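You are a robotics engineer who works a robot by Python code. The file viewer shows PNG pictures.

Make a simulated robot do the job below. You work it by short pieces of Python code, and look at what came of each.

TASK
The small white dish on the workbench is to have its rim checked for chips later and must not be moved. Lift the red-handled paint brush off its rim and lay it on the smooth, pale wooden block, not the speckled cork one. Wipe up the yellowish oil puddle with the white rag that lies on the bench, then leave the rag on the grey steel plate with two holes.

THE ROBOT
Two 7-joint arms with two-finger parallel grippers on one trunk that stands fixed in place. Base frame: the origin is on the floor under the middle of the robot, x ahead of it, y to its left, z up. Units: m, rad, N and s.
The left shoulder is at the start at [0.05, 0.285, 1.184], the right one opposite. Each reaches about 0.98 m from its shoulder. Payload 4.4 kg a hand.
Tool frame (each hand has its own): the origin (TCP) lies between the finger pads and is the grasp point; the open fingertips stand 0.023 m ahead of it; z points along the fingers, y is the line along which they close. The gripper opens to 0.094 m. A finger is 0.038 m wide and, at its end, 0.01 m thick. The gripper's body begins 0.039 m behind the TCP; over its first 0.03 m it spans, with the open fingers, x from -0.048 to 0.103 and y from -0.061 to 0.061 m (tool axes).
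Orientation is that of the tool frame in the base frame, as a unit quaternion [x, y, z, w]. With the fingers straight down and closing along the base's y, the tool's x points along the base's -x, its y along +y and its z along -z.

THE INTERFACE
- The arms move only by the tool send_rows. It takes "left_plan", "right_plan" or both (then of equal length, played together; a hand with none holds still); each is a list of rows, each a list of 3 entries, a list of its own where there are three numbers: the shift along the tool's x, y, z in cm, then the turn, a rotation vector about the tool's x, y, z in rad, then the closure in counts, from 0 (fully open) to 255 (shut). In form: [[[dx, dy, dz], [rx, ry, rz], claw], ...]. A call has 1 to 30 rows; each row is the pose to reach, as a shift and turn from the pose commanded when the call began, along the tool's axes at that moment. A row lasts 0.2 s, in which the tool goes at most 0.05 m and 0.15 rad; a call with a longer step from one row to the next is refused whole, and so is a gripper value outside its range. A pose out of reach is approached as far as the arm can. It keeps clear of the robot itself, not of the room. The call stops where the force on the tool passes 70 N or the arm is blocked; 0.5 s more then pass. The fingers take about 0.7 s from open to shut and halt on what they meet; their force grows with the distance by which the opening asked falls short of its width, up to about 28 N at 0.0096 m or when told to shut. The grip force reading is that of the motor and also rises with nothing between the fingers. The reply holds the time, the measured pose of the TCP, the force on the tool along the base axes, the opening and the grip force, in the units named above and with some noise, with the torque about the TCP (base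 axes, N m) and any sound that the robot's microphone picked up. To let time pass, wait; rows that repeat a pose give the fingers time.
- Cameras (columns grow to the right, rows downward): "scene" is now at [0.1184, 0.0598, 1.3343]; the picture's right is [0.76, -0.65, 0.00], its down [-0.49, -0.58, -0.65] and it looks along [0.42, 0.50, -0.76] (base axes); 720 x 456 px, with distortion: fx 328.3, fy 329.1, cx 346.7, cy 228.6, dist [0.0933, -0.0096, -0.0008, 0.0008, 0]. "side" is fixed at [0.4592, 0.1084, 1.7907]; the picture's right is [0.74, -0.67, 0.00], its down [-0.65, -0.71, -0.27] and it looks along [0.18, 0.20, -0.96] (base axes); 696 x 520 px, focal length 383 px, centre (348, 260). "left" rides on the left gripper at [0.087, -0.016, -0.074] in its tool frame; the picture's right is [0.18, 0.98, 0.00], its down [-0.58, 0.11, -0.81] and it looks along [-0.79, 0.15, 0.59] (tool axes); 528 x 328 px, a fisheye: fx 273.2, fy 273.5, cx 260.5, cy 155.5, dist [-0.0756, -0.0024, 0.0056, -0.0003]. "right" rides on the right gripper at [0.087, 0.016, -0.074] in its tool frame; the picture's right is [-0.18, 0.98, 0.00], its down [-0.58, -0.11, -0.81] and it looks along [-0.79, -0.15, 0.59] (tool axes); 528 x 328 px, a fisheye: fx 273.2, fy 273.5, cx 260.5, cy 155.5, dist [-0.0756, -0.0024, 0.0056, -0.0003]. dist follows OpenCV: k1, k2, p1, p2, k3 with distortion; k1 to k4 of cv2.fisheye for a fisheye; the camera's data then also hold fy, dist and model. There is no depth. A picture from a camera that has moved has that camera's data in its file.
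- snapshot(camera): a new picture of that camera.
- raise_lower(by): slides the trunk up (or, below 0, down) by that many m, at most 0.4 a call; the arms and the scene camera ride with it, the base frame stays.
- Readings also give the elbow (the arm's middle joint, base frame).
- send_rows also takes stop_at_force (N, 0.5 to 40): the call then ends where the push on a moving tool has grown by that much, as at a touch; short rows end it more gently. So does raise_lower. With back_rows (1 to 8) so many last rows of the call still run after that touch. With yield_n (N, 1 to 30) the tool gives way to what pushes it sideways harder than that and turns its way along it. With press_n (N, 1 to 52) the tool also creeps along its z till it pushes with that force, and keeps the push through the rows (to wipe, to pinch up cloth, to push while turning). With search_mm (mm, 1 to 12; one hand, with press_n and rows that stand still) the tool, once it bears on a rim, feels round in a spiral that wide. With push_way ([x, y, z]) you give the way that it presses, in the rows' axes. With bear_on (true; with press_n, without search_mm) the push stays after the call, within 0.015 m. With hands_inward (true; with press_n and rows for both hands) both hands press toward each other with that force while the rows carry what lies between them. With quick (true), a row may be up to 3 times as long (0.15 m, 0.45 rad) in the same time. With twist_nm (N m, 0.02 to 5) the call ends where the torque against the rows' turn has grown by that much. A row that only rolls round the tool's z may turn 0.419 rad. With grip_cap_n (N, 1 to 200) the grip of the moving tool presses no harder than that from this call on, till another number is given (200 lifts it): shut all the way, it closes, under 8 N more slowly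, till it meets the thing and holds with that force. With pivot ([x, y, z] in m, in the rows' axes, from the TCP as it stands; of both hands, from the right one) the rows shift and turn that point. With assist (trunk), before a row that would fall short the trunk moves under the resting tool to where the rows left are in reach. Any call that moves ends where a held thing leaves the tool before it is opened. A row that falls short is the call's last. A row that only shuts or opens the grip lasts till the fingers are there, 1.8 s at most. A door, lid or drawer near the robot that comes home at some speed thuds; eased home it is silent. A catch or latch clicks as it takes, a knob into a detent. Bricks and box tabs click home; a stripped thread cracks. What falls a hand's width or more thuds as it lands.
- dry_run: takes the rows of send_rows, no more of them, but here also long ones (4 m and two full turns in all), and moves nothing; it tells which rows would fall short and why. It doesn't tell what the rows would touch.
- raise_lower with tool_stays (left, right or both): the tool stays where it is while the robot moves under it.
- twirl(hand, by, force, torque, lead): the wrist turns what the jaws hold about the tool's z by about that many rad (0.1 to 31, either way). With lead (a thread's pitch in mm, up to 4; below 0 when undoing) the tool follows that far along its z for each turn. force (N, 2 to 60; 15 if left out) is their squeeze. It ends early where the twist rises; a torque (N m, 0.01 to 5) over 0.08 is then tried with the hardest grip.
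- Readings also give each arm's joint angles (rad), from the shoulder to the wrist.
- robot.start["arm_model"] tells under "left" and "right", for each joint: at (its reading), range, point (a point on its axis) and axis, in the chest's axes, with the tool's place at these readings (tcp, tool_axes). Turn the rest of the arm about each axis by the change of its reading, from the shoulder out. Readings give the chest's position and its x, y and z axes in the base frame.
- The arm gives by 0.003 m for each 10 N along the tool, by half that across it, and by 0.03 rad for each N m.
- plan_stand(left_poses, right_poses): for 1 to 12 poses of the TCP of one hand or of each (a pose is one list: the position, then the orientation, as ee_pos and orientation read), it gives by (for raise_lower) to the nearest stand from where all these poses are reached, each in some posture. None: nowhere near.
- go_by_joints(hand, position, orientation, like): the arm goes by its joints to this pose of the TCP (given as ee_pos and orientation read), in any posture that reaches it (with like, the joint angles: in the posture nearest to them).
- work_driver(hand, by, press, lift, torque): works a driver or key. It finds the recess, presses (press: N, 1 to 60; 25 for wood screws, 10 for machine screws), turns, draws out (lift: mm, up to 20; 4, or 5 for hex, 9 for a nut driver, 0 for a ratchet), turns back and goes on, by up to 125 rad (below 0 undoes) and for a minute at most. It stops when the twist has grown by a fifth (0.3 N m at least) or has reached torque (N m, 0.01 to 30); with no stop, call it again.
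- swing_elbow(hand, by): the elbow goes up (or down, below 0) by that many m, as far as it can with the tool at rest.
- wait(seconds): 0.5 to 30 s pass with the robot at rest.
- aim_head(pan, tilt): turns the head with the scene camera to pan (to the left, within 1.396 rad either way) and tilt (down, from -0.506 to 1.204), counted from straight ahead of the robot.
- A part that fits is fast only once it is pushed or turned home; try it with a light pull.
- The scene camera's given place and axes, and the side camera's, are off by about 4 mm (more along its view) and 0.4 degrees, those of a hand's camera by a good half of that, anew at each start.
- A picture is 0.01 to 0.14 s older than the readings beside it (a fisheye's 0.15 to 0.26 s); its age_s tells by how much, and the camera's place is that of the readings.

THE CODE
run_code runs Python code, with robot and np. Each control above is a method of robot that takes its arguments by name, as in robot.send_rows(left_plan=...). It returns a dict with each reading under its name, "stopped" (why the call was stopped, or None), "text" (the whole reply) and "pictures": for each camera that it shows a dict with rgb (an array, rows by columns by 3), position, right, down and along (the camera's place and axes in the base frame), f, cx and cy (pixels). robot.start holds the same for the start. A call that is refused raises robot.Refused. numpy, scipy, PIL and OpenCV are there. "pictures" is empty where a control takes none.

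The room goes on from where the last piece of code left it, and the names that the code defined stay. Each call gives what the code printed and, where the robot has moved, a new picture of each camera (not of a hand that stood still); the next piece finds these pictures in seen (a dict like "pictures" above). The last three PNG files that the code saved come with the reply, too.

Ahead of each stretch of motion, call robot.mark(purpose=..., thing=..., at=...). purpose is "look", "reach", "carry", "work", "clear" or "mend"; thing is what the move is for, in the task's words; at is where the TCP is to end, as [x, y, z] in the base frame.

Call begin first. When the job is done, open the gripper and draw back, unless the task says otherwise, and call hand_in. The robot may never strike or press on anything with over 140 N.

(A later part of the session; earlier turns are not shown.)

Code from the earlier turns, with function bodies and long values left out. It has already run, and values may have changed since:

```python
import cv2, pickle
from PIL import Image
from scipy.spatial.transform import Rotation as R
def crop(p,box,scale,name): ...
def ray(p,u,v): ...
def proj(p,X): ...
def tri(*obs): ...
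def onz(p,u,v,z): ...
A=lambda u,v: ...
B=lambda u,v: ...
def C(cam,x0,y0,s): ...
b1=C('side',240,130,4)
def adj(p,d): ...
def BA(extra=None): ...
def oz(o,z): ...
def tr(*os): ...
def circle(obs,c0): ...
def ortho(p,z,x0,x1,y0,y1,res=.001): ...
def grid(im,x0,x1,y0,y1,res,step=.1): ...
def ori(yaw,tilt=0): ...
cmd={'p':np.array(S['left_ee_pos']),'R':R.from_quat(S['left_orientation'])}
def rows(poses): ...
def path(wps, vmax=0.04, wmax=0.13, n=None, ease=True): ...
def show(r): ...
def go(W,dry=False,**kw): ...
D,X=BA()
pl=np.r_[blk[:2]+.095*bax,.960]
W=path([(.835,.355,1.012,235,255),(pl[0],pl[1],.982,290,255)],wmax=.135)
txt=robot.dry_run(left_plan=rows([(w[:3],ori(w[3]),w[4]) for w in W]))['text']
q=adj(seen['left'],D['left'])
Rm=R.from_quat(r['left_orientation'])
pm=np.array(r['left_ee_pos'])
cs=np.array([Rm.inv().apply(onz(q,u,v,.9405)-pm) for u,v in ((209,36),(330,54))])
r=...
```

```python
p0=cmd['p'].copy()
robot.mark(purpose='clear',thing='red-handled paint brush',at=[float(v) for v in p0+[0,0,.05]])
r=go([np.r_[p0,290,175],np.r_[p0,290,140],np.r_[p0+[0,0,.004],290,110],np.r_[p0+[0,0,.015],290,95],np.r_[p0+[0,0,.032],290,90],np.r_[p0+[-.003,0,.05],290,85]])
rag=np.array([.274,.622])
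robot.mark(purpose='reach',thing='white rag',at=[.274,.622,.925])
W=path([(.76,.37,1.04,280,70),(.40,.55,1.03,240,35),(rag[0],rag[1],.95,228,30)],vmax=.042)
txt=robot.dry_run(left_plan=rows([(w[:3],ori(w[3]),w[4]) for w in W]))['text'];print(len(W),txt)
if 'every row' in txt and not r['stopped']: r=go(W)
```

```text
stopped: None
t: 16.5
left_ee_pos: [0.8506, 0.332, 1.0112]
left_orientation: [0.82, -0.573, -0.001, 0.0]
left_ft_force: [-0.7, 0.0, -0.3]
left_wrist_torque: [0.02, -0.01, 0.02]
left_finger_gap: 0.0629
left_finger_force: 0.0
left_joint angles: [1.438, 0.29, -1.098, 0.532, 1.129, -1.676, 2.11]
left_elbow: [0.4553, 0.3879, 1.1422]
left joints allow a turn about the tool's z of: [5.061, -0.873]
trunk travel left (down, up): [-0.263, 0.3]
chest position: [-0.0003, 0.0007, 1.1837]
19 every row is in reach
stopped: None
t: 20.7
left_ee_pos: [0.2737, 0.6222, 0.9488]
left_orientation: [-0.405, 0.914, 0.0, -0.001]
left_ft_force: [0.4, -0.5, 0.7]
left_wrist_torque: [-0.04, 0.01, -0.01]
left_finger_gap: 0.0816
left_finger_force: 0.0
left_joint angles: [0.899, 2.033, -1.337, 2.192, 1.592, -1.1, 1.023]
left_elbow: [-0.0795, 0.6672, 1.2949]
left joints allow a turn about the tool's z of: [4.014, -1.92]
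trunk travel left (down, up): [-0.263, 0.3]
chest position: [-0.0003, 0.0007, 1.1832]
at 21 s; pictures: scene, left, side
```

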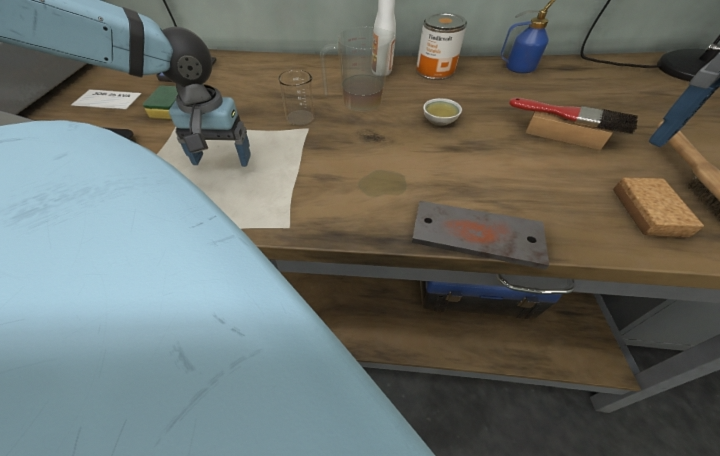

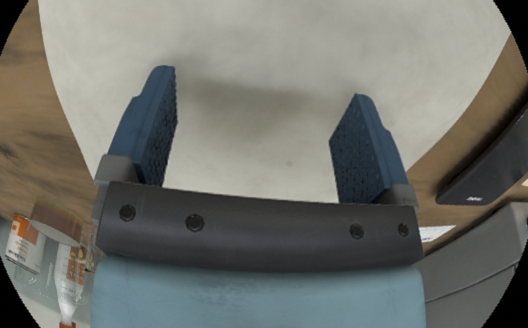

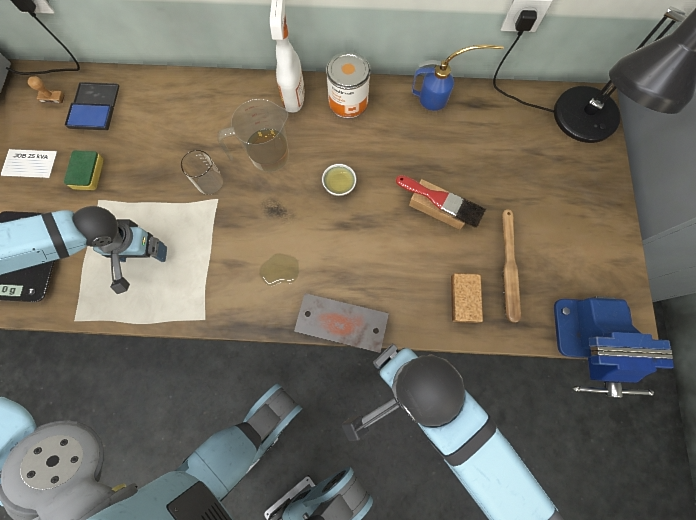

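```python
REF={k:seen[k] for k in ('scene','side')}
r=go([np.r_[rag,z,228,30] for z in (.945,.940,.935,.931,.928,.926,.924,.922,.920)],stop_at_force=3.0)
p0=cmd['p'].copy()
if r['stopped']:
    r=go([np.r_[p0,228,c] for c in (30,30,80,130,180,225,255)],press_n=6)
```

```text
stopped: stopped in row 9 (left hand): the force on the tool changed by as much as was asked; the commanded pose now lies on the row's line, as far along as the tool got
t: 22.9
left_ee_pos: [0.2751, 0.6234, 0.9249]
left_orientation: [-0.405, 0.914, 0.0, 0.0]
left_ft_force: [-0.4, -0.3, 1.1]
left_wrist_torque: [0.01, -0.01, -0.01]
left_finger_gap: 0.0816
left_finger_force: 0.1
left_joint angles: [0.873, 2.0, -1.375, 2.175, 1.55, -1.049, 1.044]
left_elbow: [-0.0678, 0.6757, 1.2859]
left joints allow a turn about the tool's z of: [4.014, -1.92]
trunk travel left (down, up): [-0.263, 0.301]
chest position: [-0.0005, 0.0005, 1.1832]
stopped in row 9 (left hand): the force on the tool changed by as much as was asked; the commanded pose now lies on the row's line, as far along as the tool got
stopped: None
t: 26.1
left_ee_pos: [0.276, 0.6226, 0.9242]
left_orientation: [-0.407, 0.913, 0.001, 0.002]
left_ft_force: [-0.7, -0.7, 4.3]
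left_mean force: [0.08, 0.22, 5.46]
left_wrist_torque: [-0.07, 0.03, 0.02]
left_finger_gap: 0.0101
left_finger_force: 27.0
left_joint angles: [0.869, 1.998, -1.372, 2.175, 1.545, -1.044, 1.052]
left_elbow: [-0.0675, 0.6738, 1.2913]
left joints allow a turn about the tool's z of: [4.014, -1.92]
trunk travel left (down, up): [-0.263, 0.301]
chest position: [0.0004, -0.0003, 1.1842]
at 26 s; pictures: scene, left, side
```

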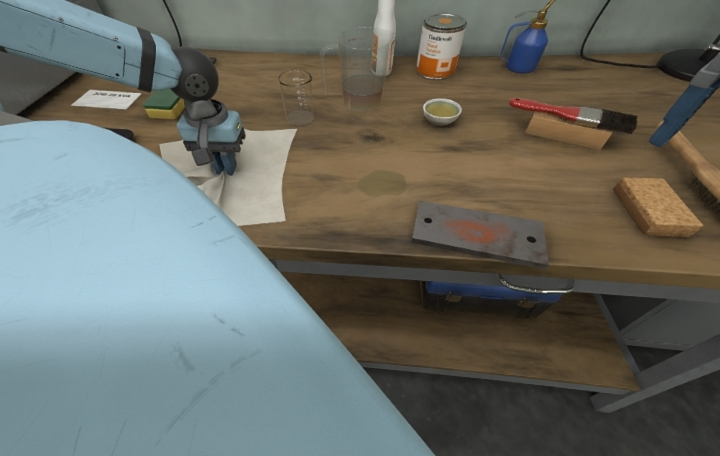

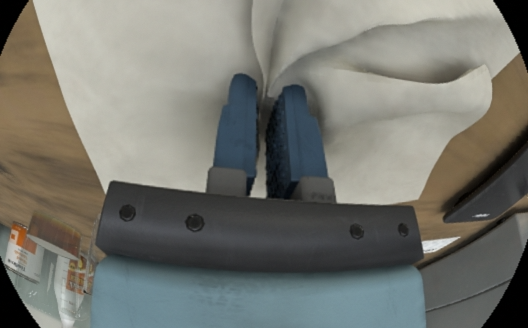

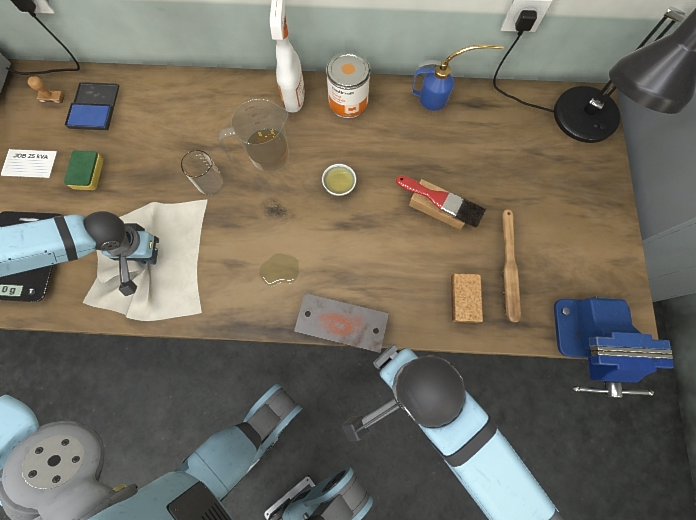

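```python
U=np.array([1,-1])/2**.5;V=np.array([1,1])/2**.5
uv=lambda u,v:u*U+v*V
print(rag@U,rag@V)
robot.mark(purpose='carry',thing='white rag',at=[float(v) for v in np.r_[uv(.01,.62),.93]])
W=path([(*uv(-.235,.63),1.0,228,255),(*uv(-.17,.625),1.10,227,255),(*uv(-.08,.62),1.10,225,255)],vmax=.035)
txt=robot.dry_run(left_plan=rows([(w[:3],ori(w[3]),w[4]) for w in W]))['text'];print(len(W),txt)
if 'every row' in txt: r=go(W)
```

```text
-0.2460731598529185 0.6335676759431466
11 every row is in reach
stopped: None
t: 28.8
left_ee_pos: [0.3809, 0.495, 1.099]
left_orientation: [-0.384, 0.923, 0.002, -0.002]
left_ft_force: [0.2, -1.1, 0.0]
left_wrist_torque: [0.0, -0.03, 0.0]
left_finger_gap: 0.0028
left_finger_force: 7.8
left_joint angles: [0.874, 1.646, -0.681, 2.222, 1.731, -1.7, 1.396]
left_elbow: [0.044, 0.7066, 1.2055]
left joints allow a turn about the tool's z of: [4.363, -1.571]
trunk travel left (down, up): [-0.263, 0.301]
chest position: [-0.0008, -0.0006, 1.183]
at 29 s; pictures: scene, left, side
```

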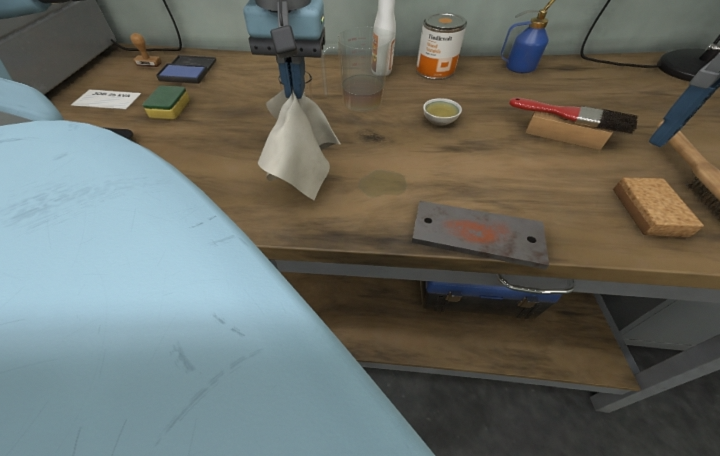

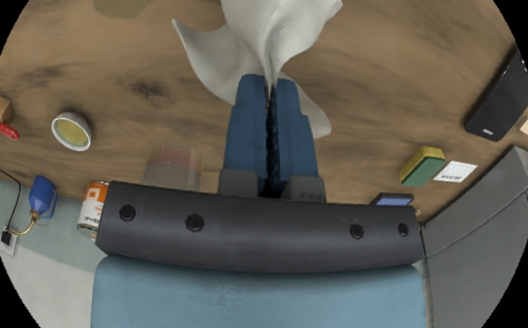

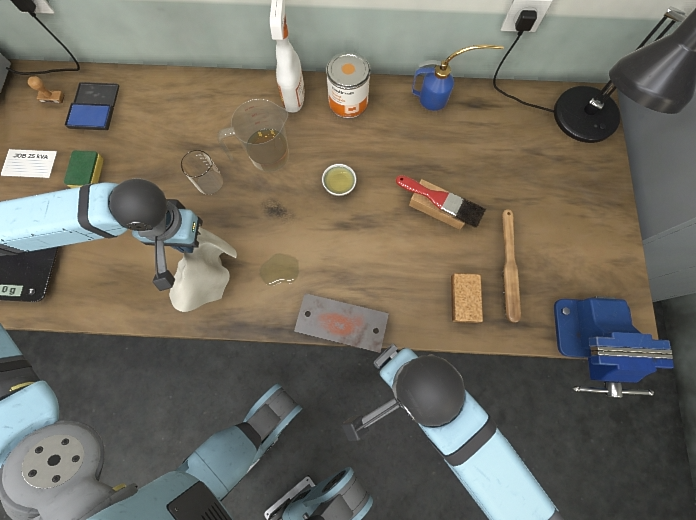

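```python
sn={k:robot.snapshot(camera=k)['pictures'][k] for k in ('scene','side','left')}
crop(sn['scene'],(220,30,420,210),5,'a.png');crop(sn['left'],(160,0,380,210),5,'b.png');crop(sn['side'],(130,180,320,330),6,'c.png')
```

```text
at 32 s; pictures: a.png, b.png, c.png
```

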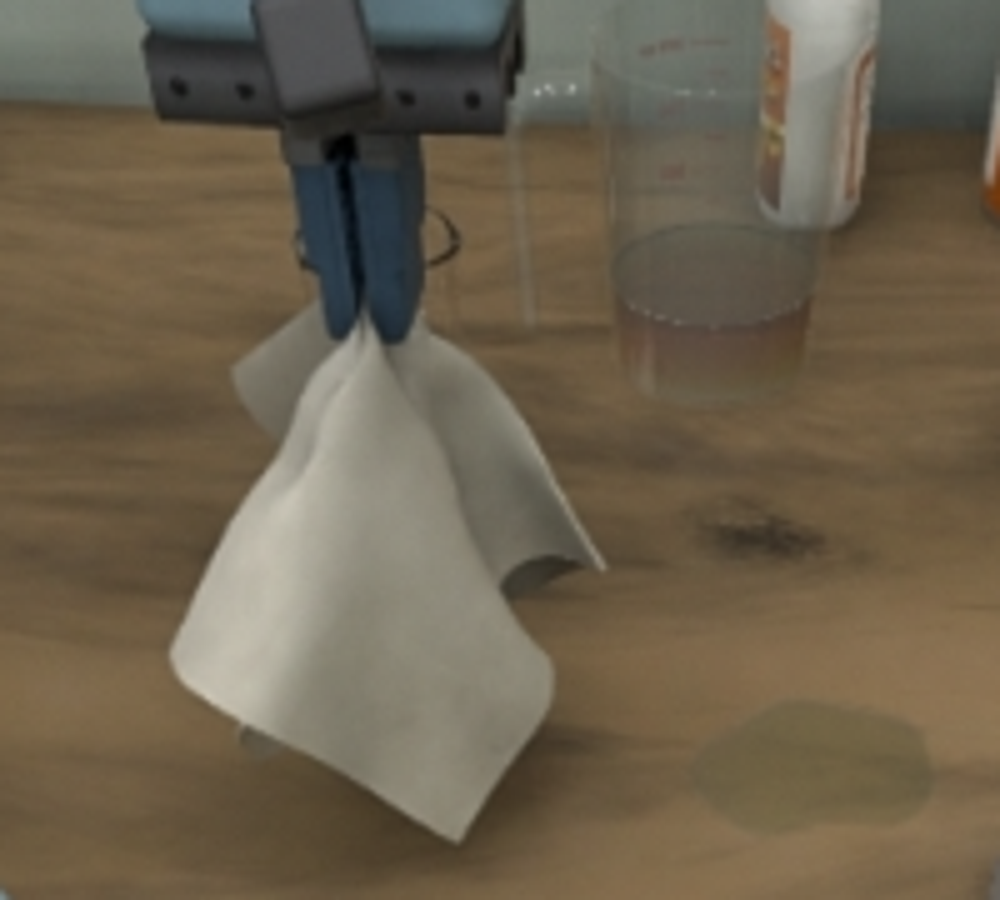

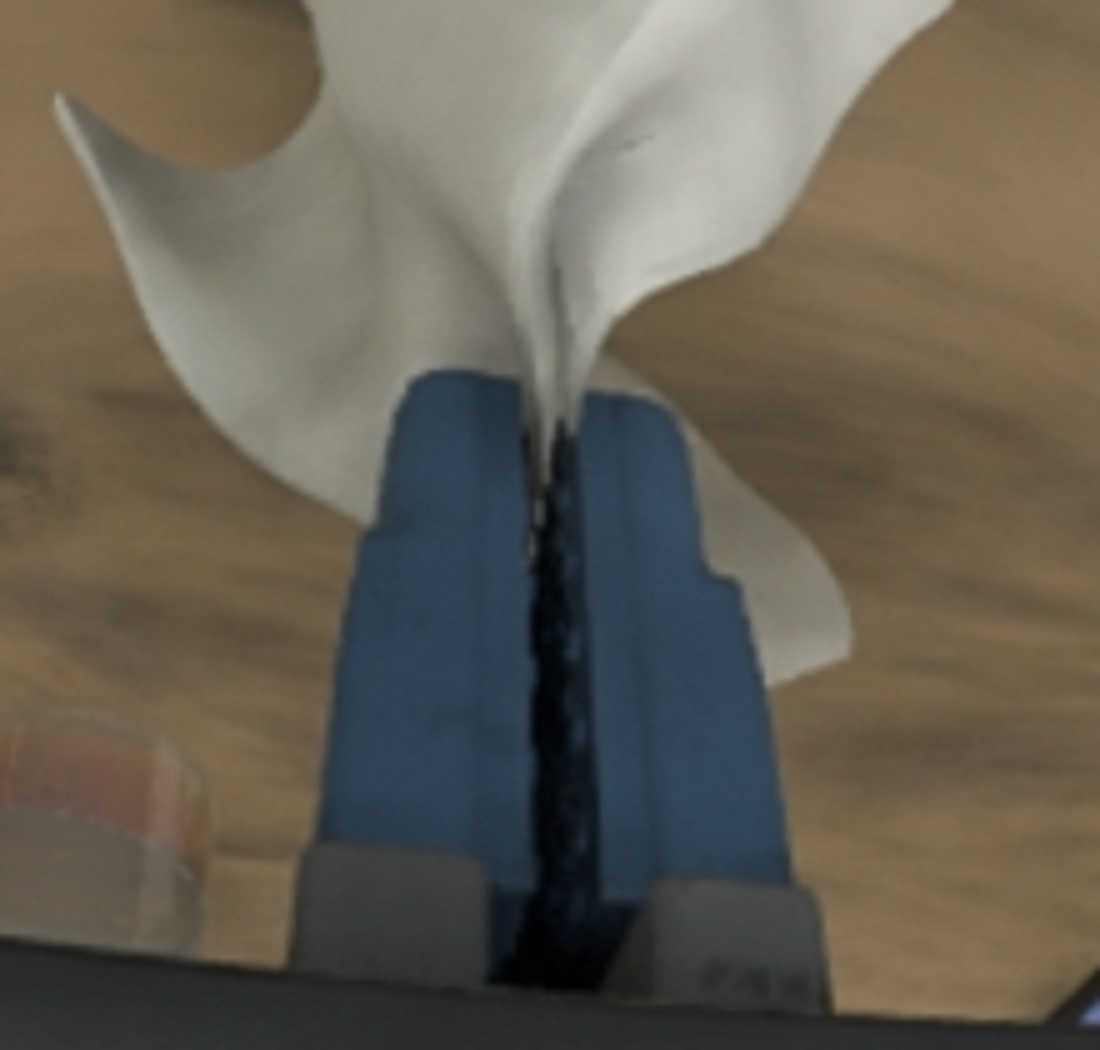

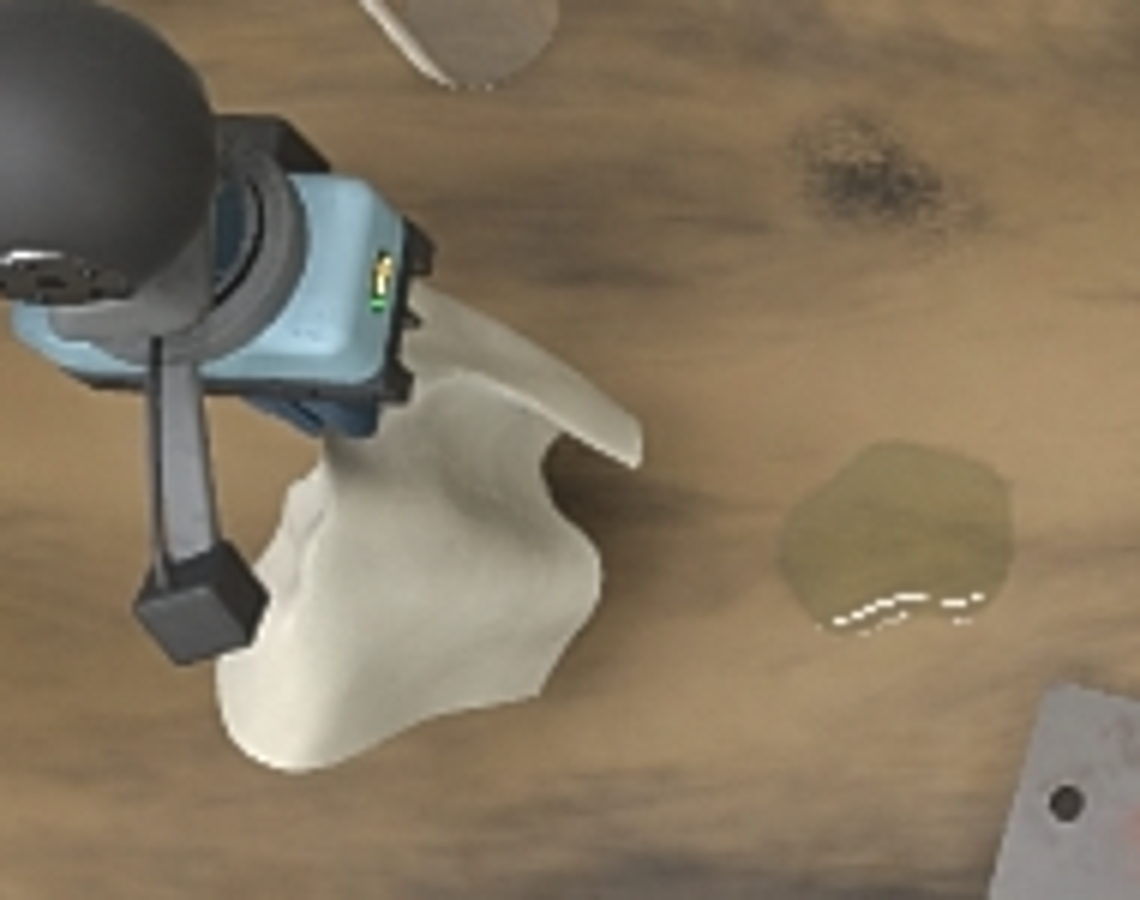

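```python
c0=uv(.045,.62)
robot.mark(purpose='carry',thing='white rag',at=[float(v) for v in np.r_[c0,.927]])
W=path([(*uv(.005,.62),1.06,225,255),(*c0,.955,225,255)],vmax=.028)
r=go(W)
if not r['stopped']:
    r=go([np.r_[c0,z,225,255] for z in (.950,.945,.940,.936,.932,.929,.926,.924,.922,.920)],stop_at_force=4.0)
```

```text
stopped: None
t: 34.0
left_ee_pos: [0.4696, 0.4072, 0.9518]
left_orientation: [-0.384, 0.923, 0.0, -0.003]
left_ft_force: [-0.9, -0.5, 0.1]
left_wrist_torque: [-0.04, -0.02, 0.0]
left_finger_gap: 0.0028
left_finger_force: 7.4
left_joint angles: [0.773, 1.21, -0.838, 2.1, 1.339, -1.676, 1.566]
left_elbow: [0.172, 0.6725, 1.0796]
left joints allow a turn about the tool's z of: [4.538, -1.396]
trunk travel left (down, up): [-0.263, 0.301]
chest position: [-0.0, 0.0004, 1.1845]
stopped: stopped in row 5 (left hand): the force on the tool changed by as much as was asked; the commanded pose now lies on the row's line, as far along as the tool got
t: 35.5
left_ee_pos: [0.4697, 0.4057, 0.9377]
left_orientation: [-0.384, 0.923, 0.001, -0.002]
left_ft_force: [-0.9, -0.6, 0.1]
left_wrist_torque: [-0.03, 0.01, 0.0]
left_finger_gap: 0.0028
left_finger_force: 7.1
left_joint angles: [0.749, 1.206, -0.848, 2.093, 1.314, -1.649, 1.562]
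left_elbow: [0.1719, 0.6722, 1.0762]
left joints allow a turn about the tool's z of: [4.538, -1.396]
trunk travel left (down, up): [-0.264, 0.299]
chest position: [-0.0002, 0.0001, 1.1845]
stopped in row 5 (left hand): the force on the tool changed by as much as was asked; the commanded pose now lies on the row's line, as far along as the tool got
at 36 s; pictures: scene, left, side
```

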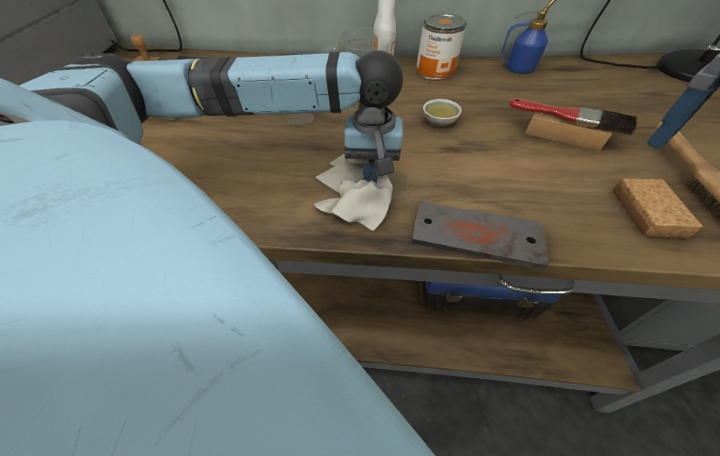

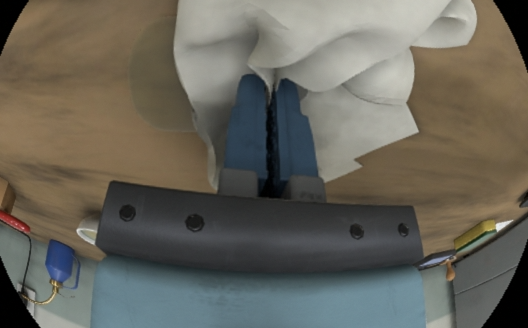

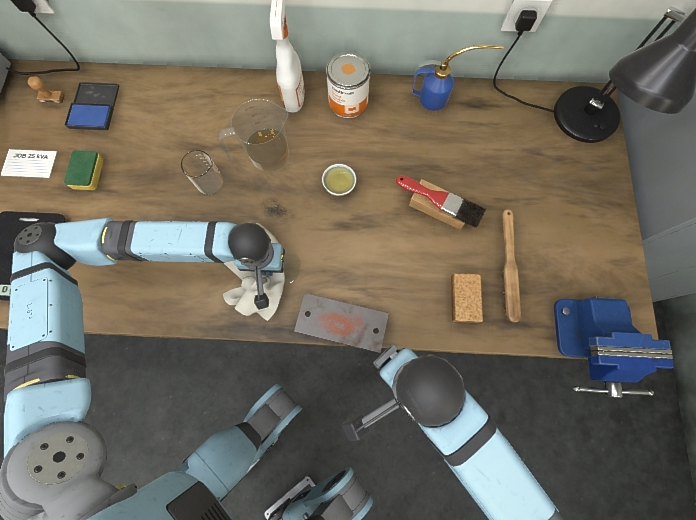

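```python
z=cmd['p'][2]
robot.mark(purpose='work',thing='yellowish oil puddle',at=[float(v) for v in np.r_[uv(.02,.62),z]])
W=path([(*uv(a,b),z,225,255) for a,b in [(.112,.625),(.108,.648),(.035,.646),(.03,.597),(.098,.595),(.104,.618),(.02,.62)]],vmax=.0145)
txt=robot.dry_run(left_plan=rows([(w[:3],ori(w[3]),w[4]) for w in W]))['text'];print(len(W),txt)
if 'every row' in txt: r=go(W,press_n=5)
```

```text
Traceback (most recent call last):
  File "code21", line 5, in <module>
    txt=robot.dry_run(left_plan=rows([(w[:3],ori(w[3]),w[4]) for w in W]))['text'];print(len(W),txt)
        ~~~~~~~~~~~~~^^^^^^^^^^^^^^^^^^^^^^^^^^^^^^^^^^^^^^^^^^^^^^^^^^^^^
Refused: the rows must be a list of 1 to 30 entries
at 36 s; pictures: none, as the robot has not moved
```

```python
W=path([(*uv(a,b),z,225,255) for a,b in [(.112,.625),(.108,.648),(.035,.646),(.03,.597),(.098,.595),(.104,.618),(.02,.62)]],vmax=.0145,n=30)
txt=robot.dry_run(left_plan=rows([(w[:3],ori(w[3]),w[4]) for w in W]))['text'];print(len(W),txt)
if 'every row' in txt: r=go(W,press_n=5)
def look():
    global sn
    sn={k:robot.snapshot(camera=k)['pictures'][k] for k in ('scene','side','left')}
    crop(sn['scene'],(280,110,560,280),4,'a.png');crop(sn['left'],(30,0,500,220),3,'b.png');crop(sn['side'],(190,200,400,360),5,'c.png')
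look()
```

```text
30 every row is in reach
stopped: None
t: 41.9
left_ee_pos: [0.4532, 0.4249, 0.9266]
left_orientation: [-0.384, 0.923, -0.002, 0.0]
left_ft_force: [1.9, -1.0, 5.2]
left_wrist_torque: [-0.07, 0.01, 0.06]
left_finger_gap: 0.0028
left_finger_force: 7.9
left_joint angles: [0.665, 1.272, -0.808, 2.115, 1.311, -1.588, 1.531]
left_elbow: [0.1474, 0.6854, 1.0862]
left joints allow a turn about the tool's z of: [4.538, -1.396]
trunk travel left (down, up): [-0.264, 0.299]
chest position: [-0.0003, -0.0001, 1.1845]
at 42 s; pictures: scene, left, side, a.png, b.png, c.png
```

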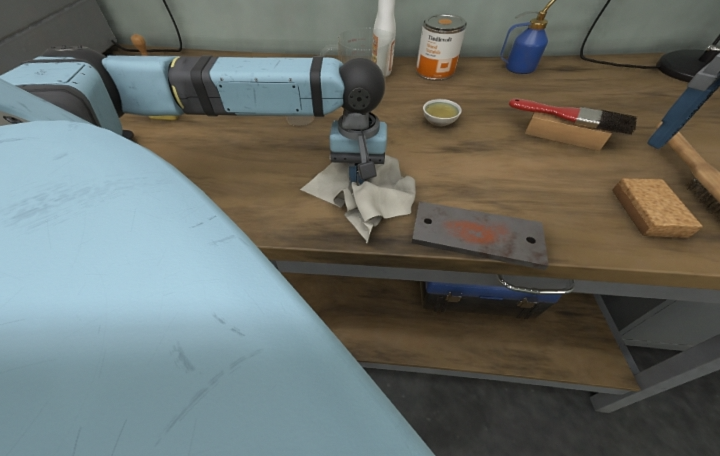

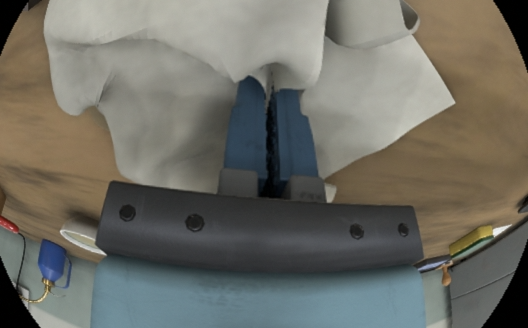

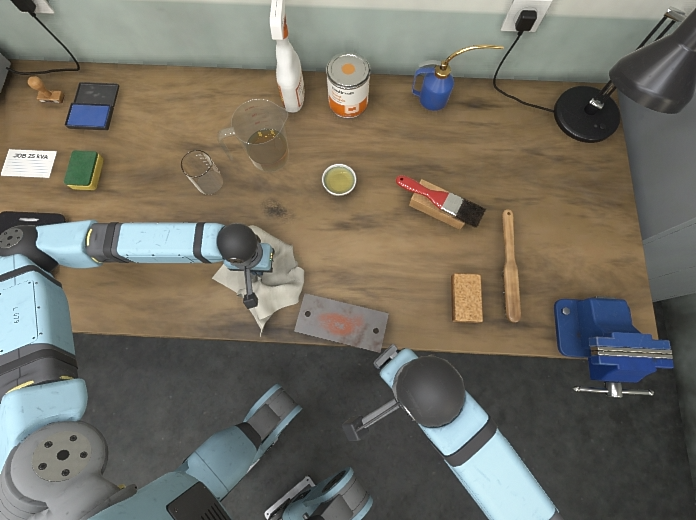

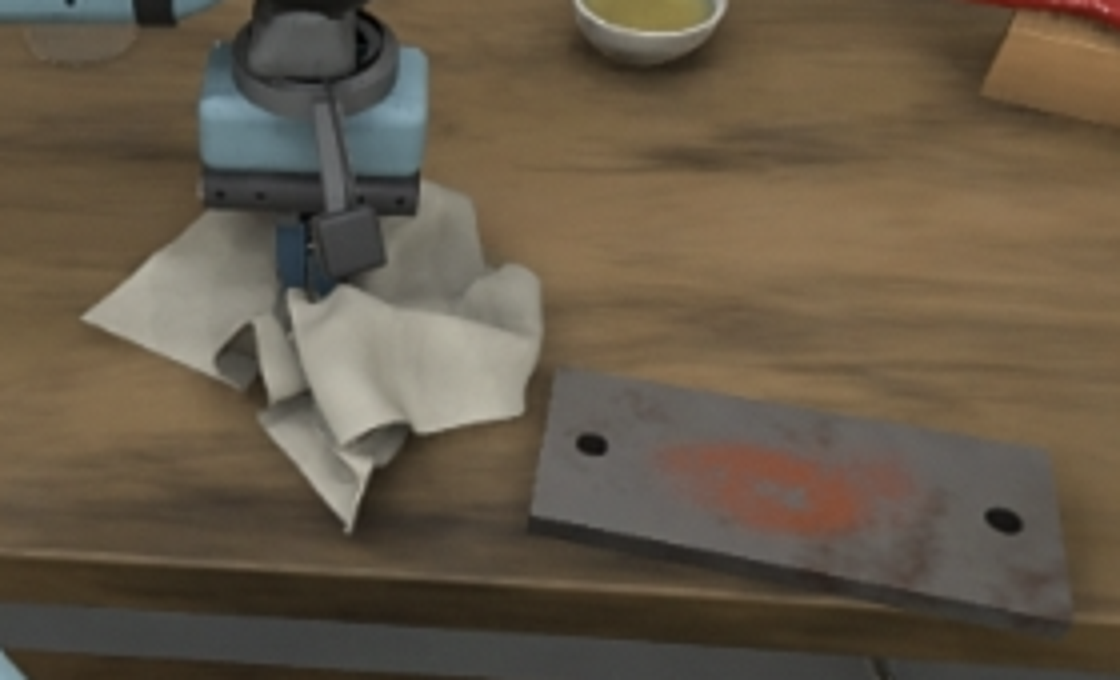

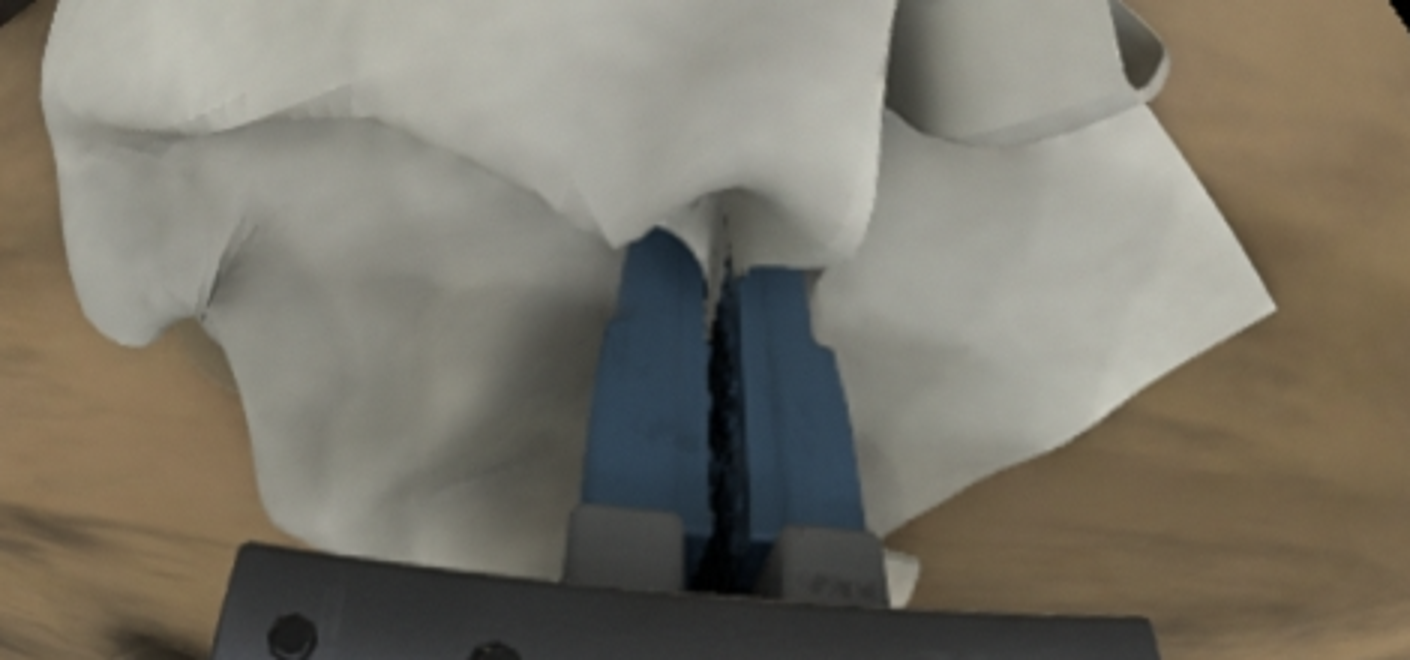

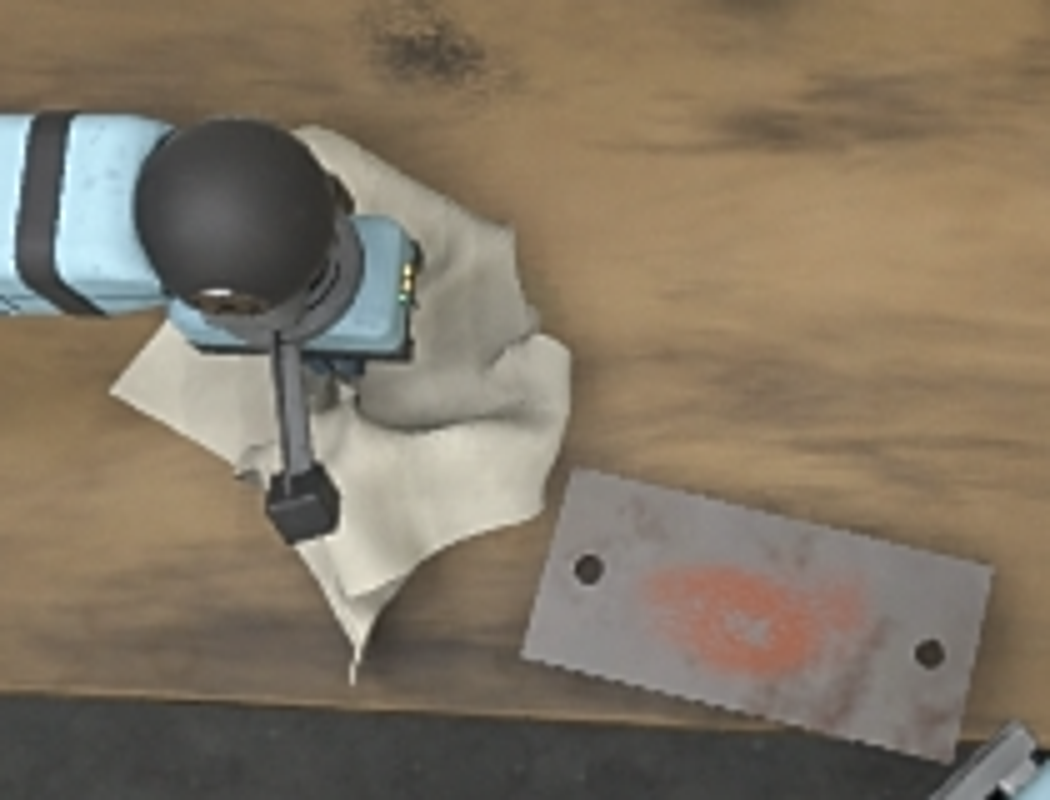

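```python
pud=np.array([oz(b1(*p),.901) for p in [(80,562),(110,520),(155,493),(200,503),(234,525),(234,570),(212,612),(165,610),(125,623),(95,600)]])
print(np.c_[pud[:,:2]@U,pud[:,:2]@V])
q=adj(sn['left'],D['left'])
im=np.mean([robot.snapshot(camera='left')['pictures']['left']['rgb'] for i in range(3)],0).astype(np.uint8)
im=cv2.resize(im[60:200,40:200],None,fx=7,fy=7,interpolation=cv2.INTER_CUBIC)
Image.fromarray(im).save('a.png');print(proj(q,pud))
for p in proj(q,pud): cv2.circle(im,(int((p[0]-40+.5)*7),int((p[1]-60+.5)*7)),4,(255,0,0),-1)
Image.fromarray(im).save('a.png')
```

```text
[[0.0235 0.6149]
 [0.0387 0.6418]
 [0.0642 0.6601]
 [0.092  0.6551]
 [0.1137 0.6423]
 [0.116  0.6145]
 [0.1052 0.5882]
 [0.0772 0.5881]
 [0.0543 0.5791]
 [0.035  0.5921]]
[[254.2722  89.7292]
 [218.1901 123.9808]
 [174.4867 140.2111]
 [131.0411 130.3422]
 [ 96.7079 113.1773]
 [ 82.8589  76.8725]
 [ 90.3906  34.5768]
 [141.6473  32.2538]
 [193.1994  15.4593]
 [236.3952  46.2967]]
at 42 s; pictures: a.png
```

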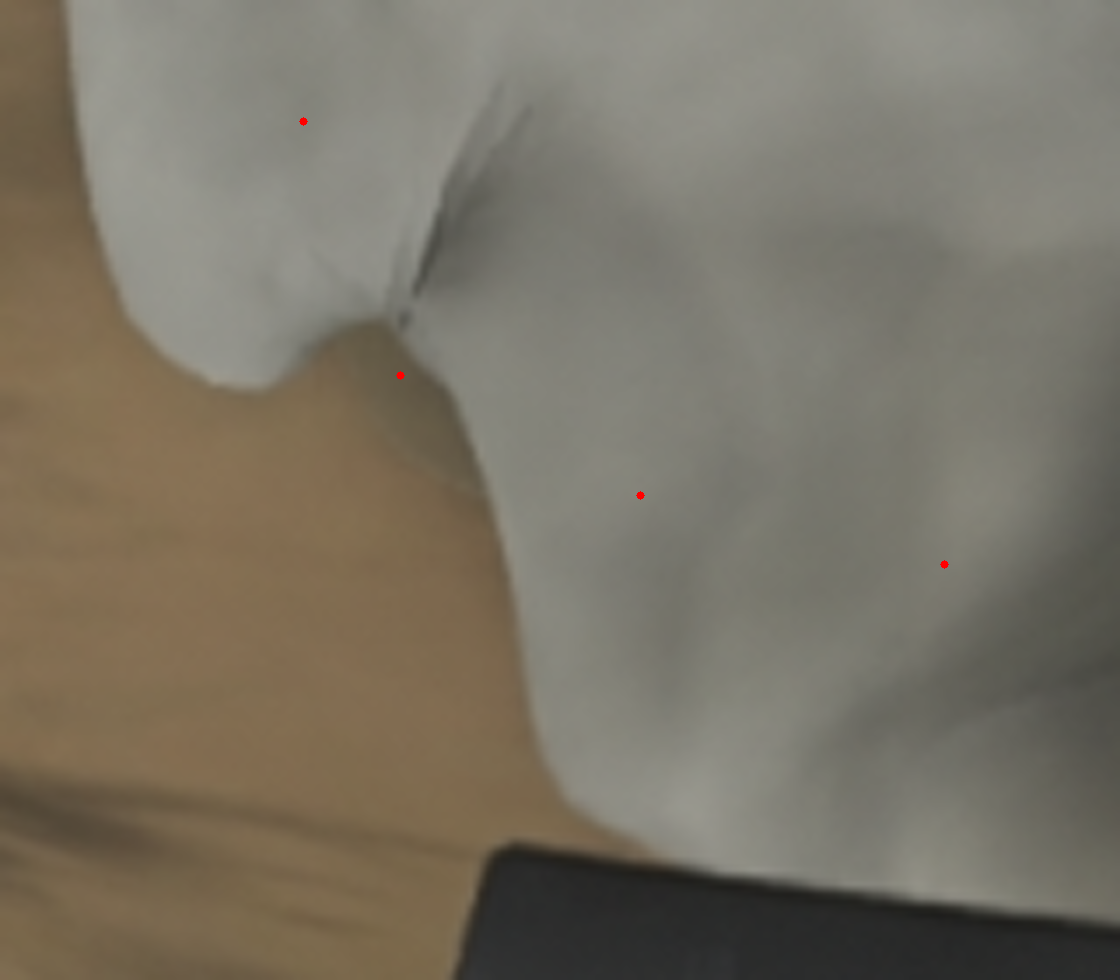

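```python
z=cmd['p'][2]
robot.mark(purpose='work',thing='yellowish oil puddle',at=[float(v) for v in np.r_[uv(.03,.652),z]])
W=path([(*uv(a,b),z,225,255) for a,b in [(.04,.588),(.102,.592),(.112,.612),(.045,.618),(.05,.630),(.125,.628),(.122,.652),(.03,.652)]],vmax=.0145,n=30)
txt=robot.dry_run(left_plan=rows([(w[:3],ori(w[3]),w[4]) for w in W]))['text'];print(len(W),txt)
if 'every row' in txt: r=go(W,press_n=8)
look()
```

```text
30 every row is in reach
stopped: None
t: 48.5
left_ee_pos: [0.4828, 0.4389, 0.9261]
left_orientation: [-0.383, 0.924, -0.002, 0.001]
left_ft_force: [3.0, -0.5, 7.5]
left_wrist_torque: [-0.07, 0.0, 0.04]
left_finger_gap: 0.0028
left_finger_force: 7.0
left_joint angles: [0.668, 1.222, -0.771, 2.023, 1.295, -1.621, 1.463]
left_elbow: [0.1597, 0.6765, 1.0726]
left joints allow a turn about the tool's z of: [4.363, -1.571]
trunk travel left (down, up): [-0.264, 0.299]
chest position: [-0.0006, -0.001, 1.1832]
at 49 s; pictures: scene, left, side, a.png, b.png, c.png
```

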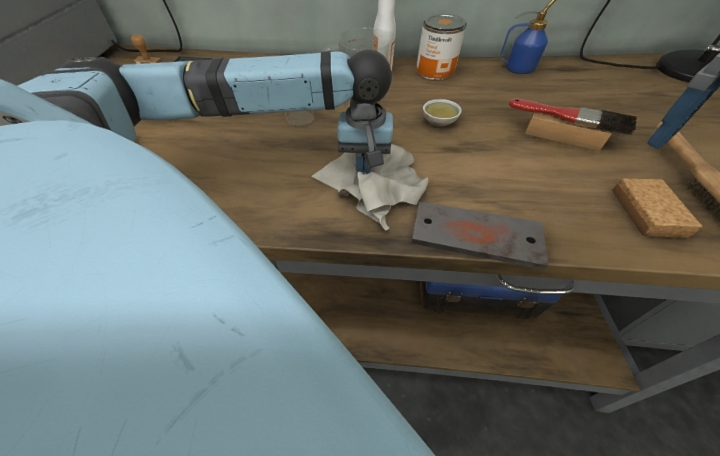

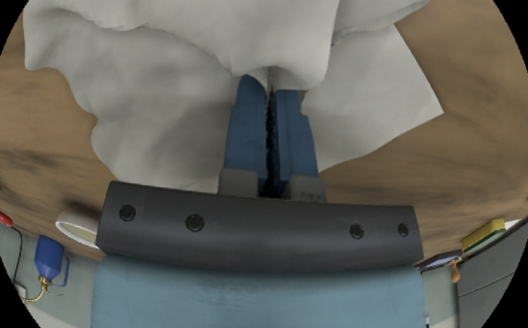

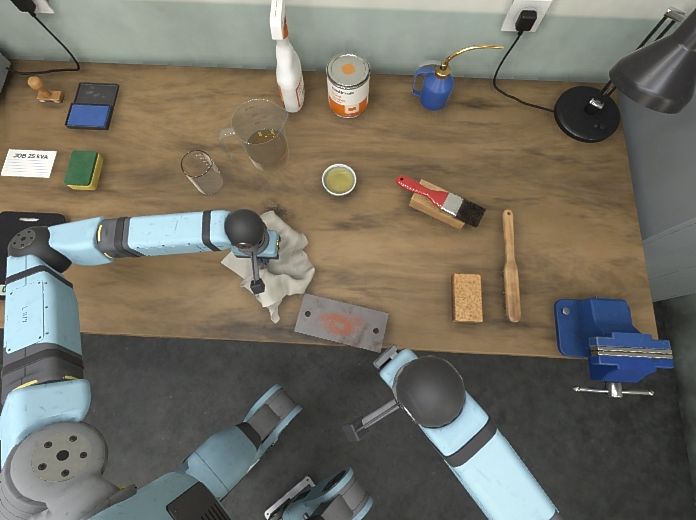

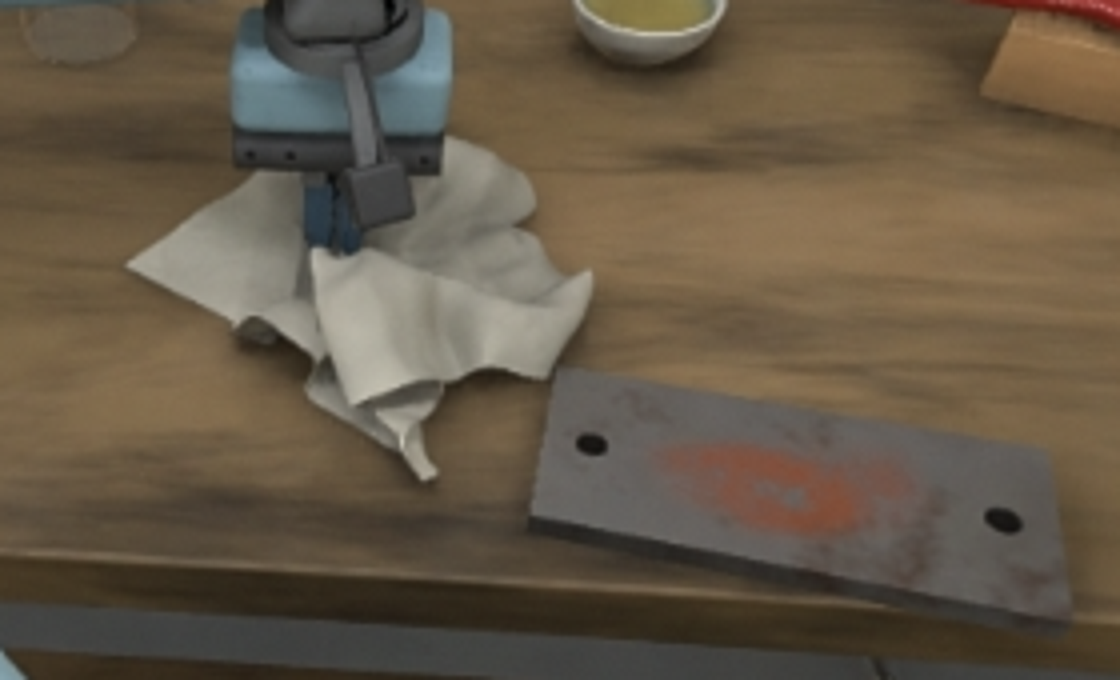

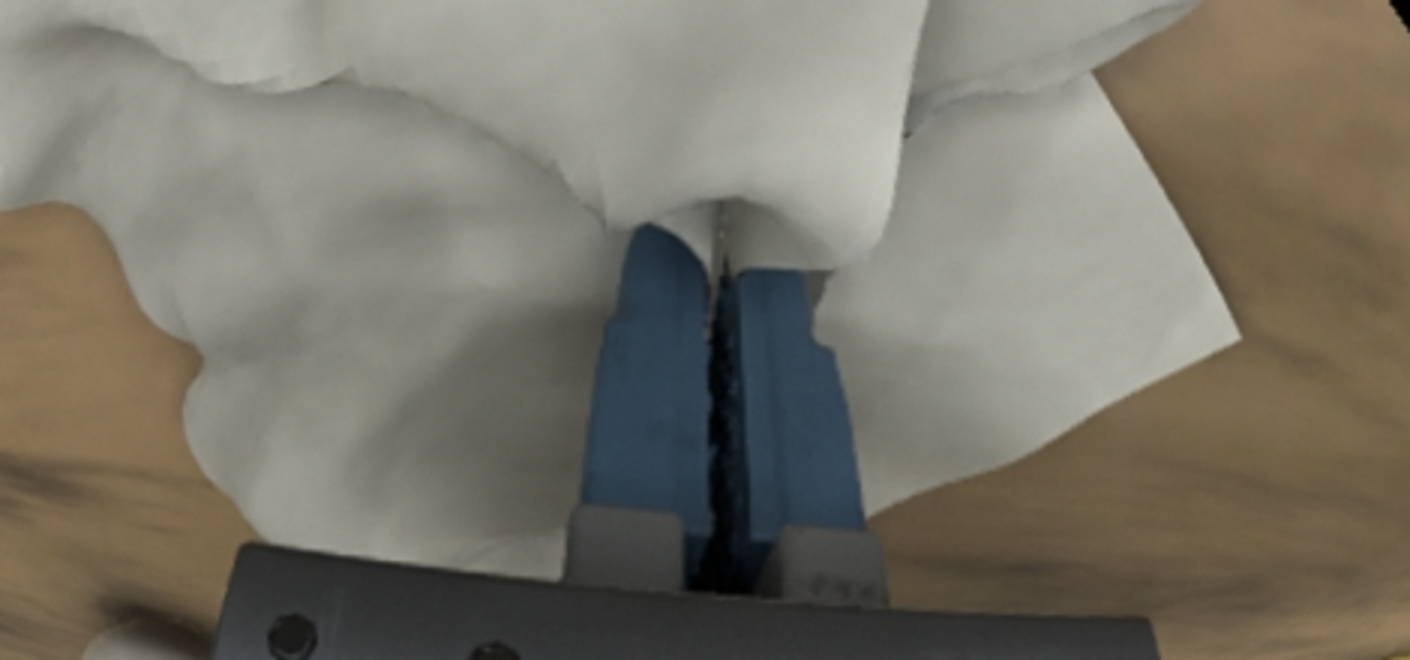

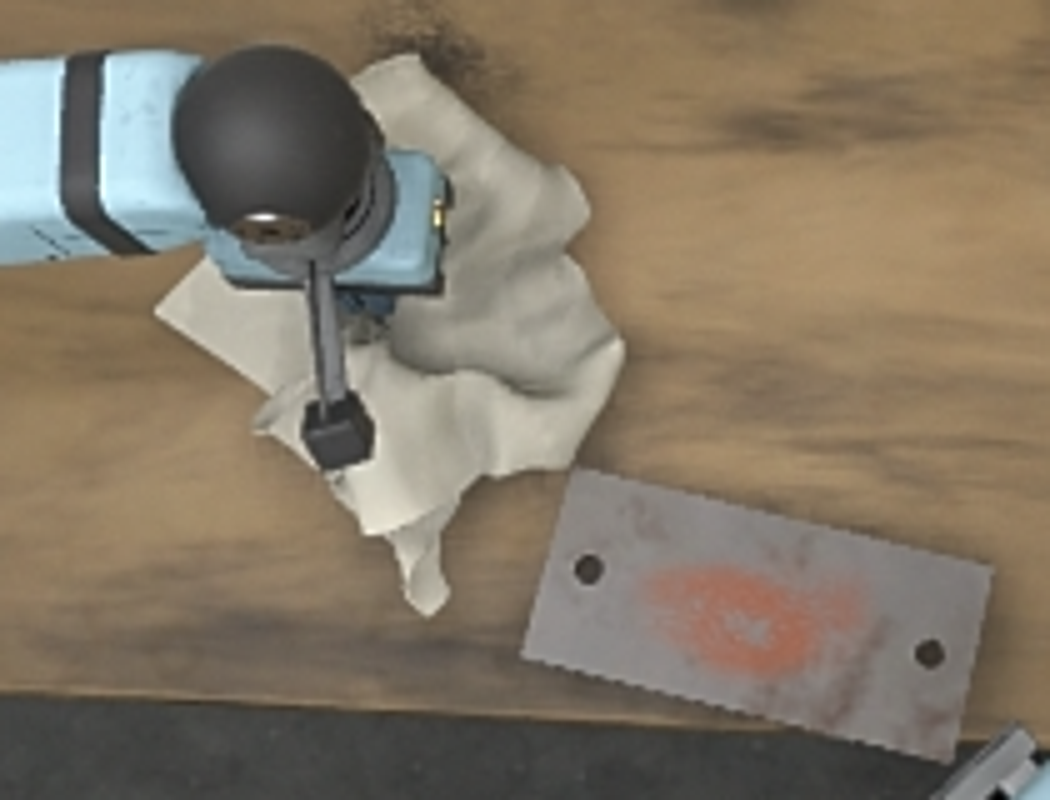

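```python
plate=np.mean([X[k] for k in ('plate_fl','plate_fr','plate_nl','plate_nr')],0);print(plate,plate[:2]@U,plate[:2]@V)
robot.mark(purpose='carry',thing='white rag',at=[float(plate[0]),float(plate[1]),.96])
W=path([(*uv(.04,.648),1.02,222,255),(*uv(.08,.63),1.125,205,255),(*uv(.17,.59),1.15,170,255)],vmax=.032)
txt=robot.dry_run(left_plan=rows([(w[:3],ori(w[3]),w[4]) for w in W]))['text'];print(len(W),txt)
print(robot.dry_run(left_plan=rows([(w[:3],ori(w[3]),w[4]) for w in list(W)+[np.r_[plate[:2],1.15,124,255],np.r_[plate[:2],.96,124,255]]]))['text'])
if 'every row' in txt: r=go(W);look()
```

```text
[0.5136 0.1937 0.9113] 0.2261840507706938 0.5001481989439143
14 every row is in reach
every row is in reach
stopped: None
t: 51.9
left_ee_pos: [0.5364, 0.2982, 1.1455]
left_orientation: [0.088, 0.996, -0.001, 0.001]
left_ft_force: [0.5, 0.1, -1.4]
left_wrist_torque: [0.0, -0.03, -0.02]
left_finger_gap: 0.0028
left_finger_force: 7.6
left_joint angles: [1.614, 0.941, -1.314, 1.927, 1.696, -1.833, 0.829]
left_elbow: [0.317, 0.6168, 1.2014]
left joints allow a turn about the tool's z of: [3.84, -2.094]
trunk travel left (down, up): [-0.264, 0.299]
chest position: [0.0, 0.0006, 1.1867]
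at 52 s; pictures: scene, left, side, a.png, b.png, c.png
```

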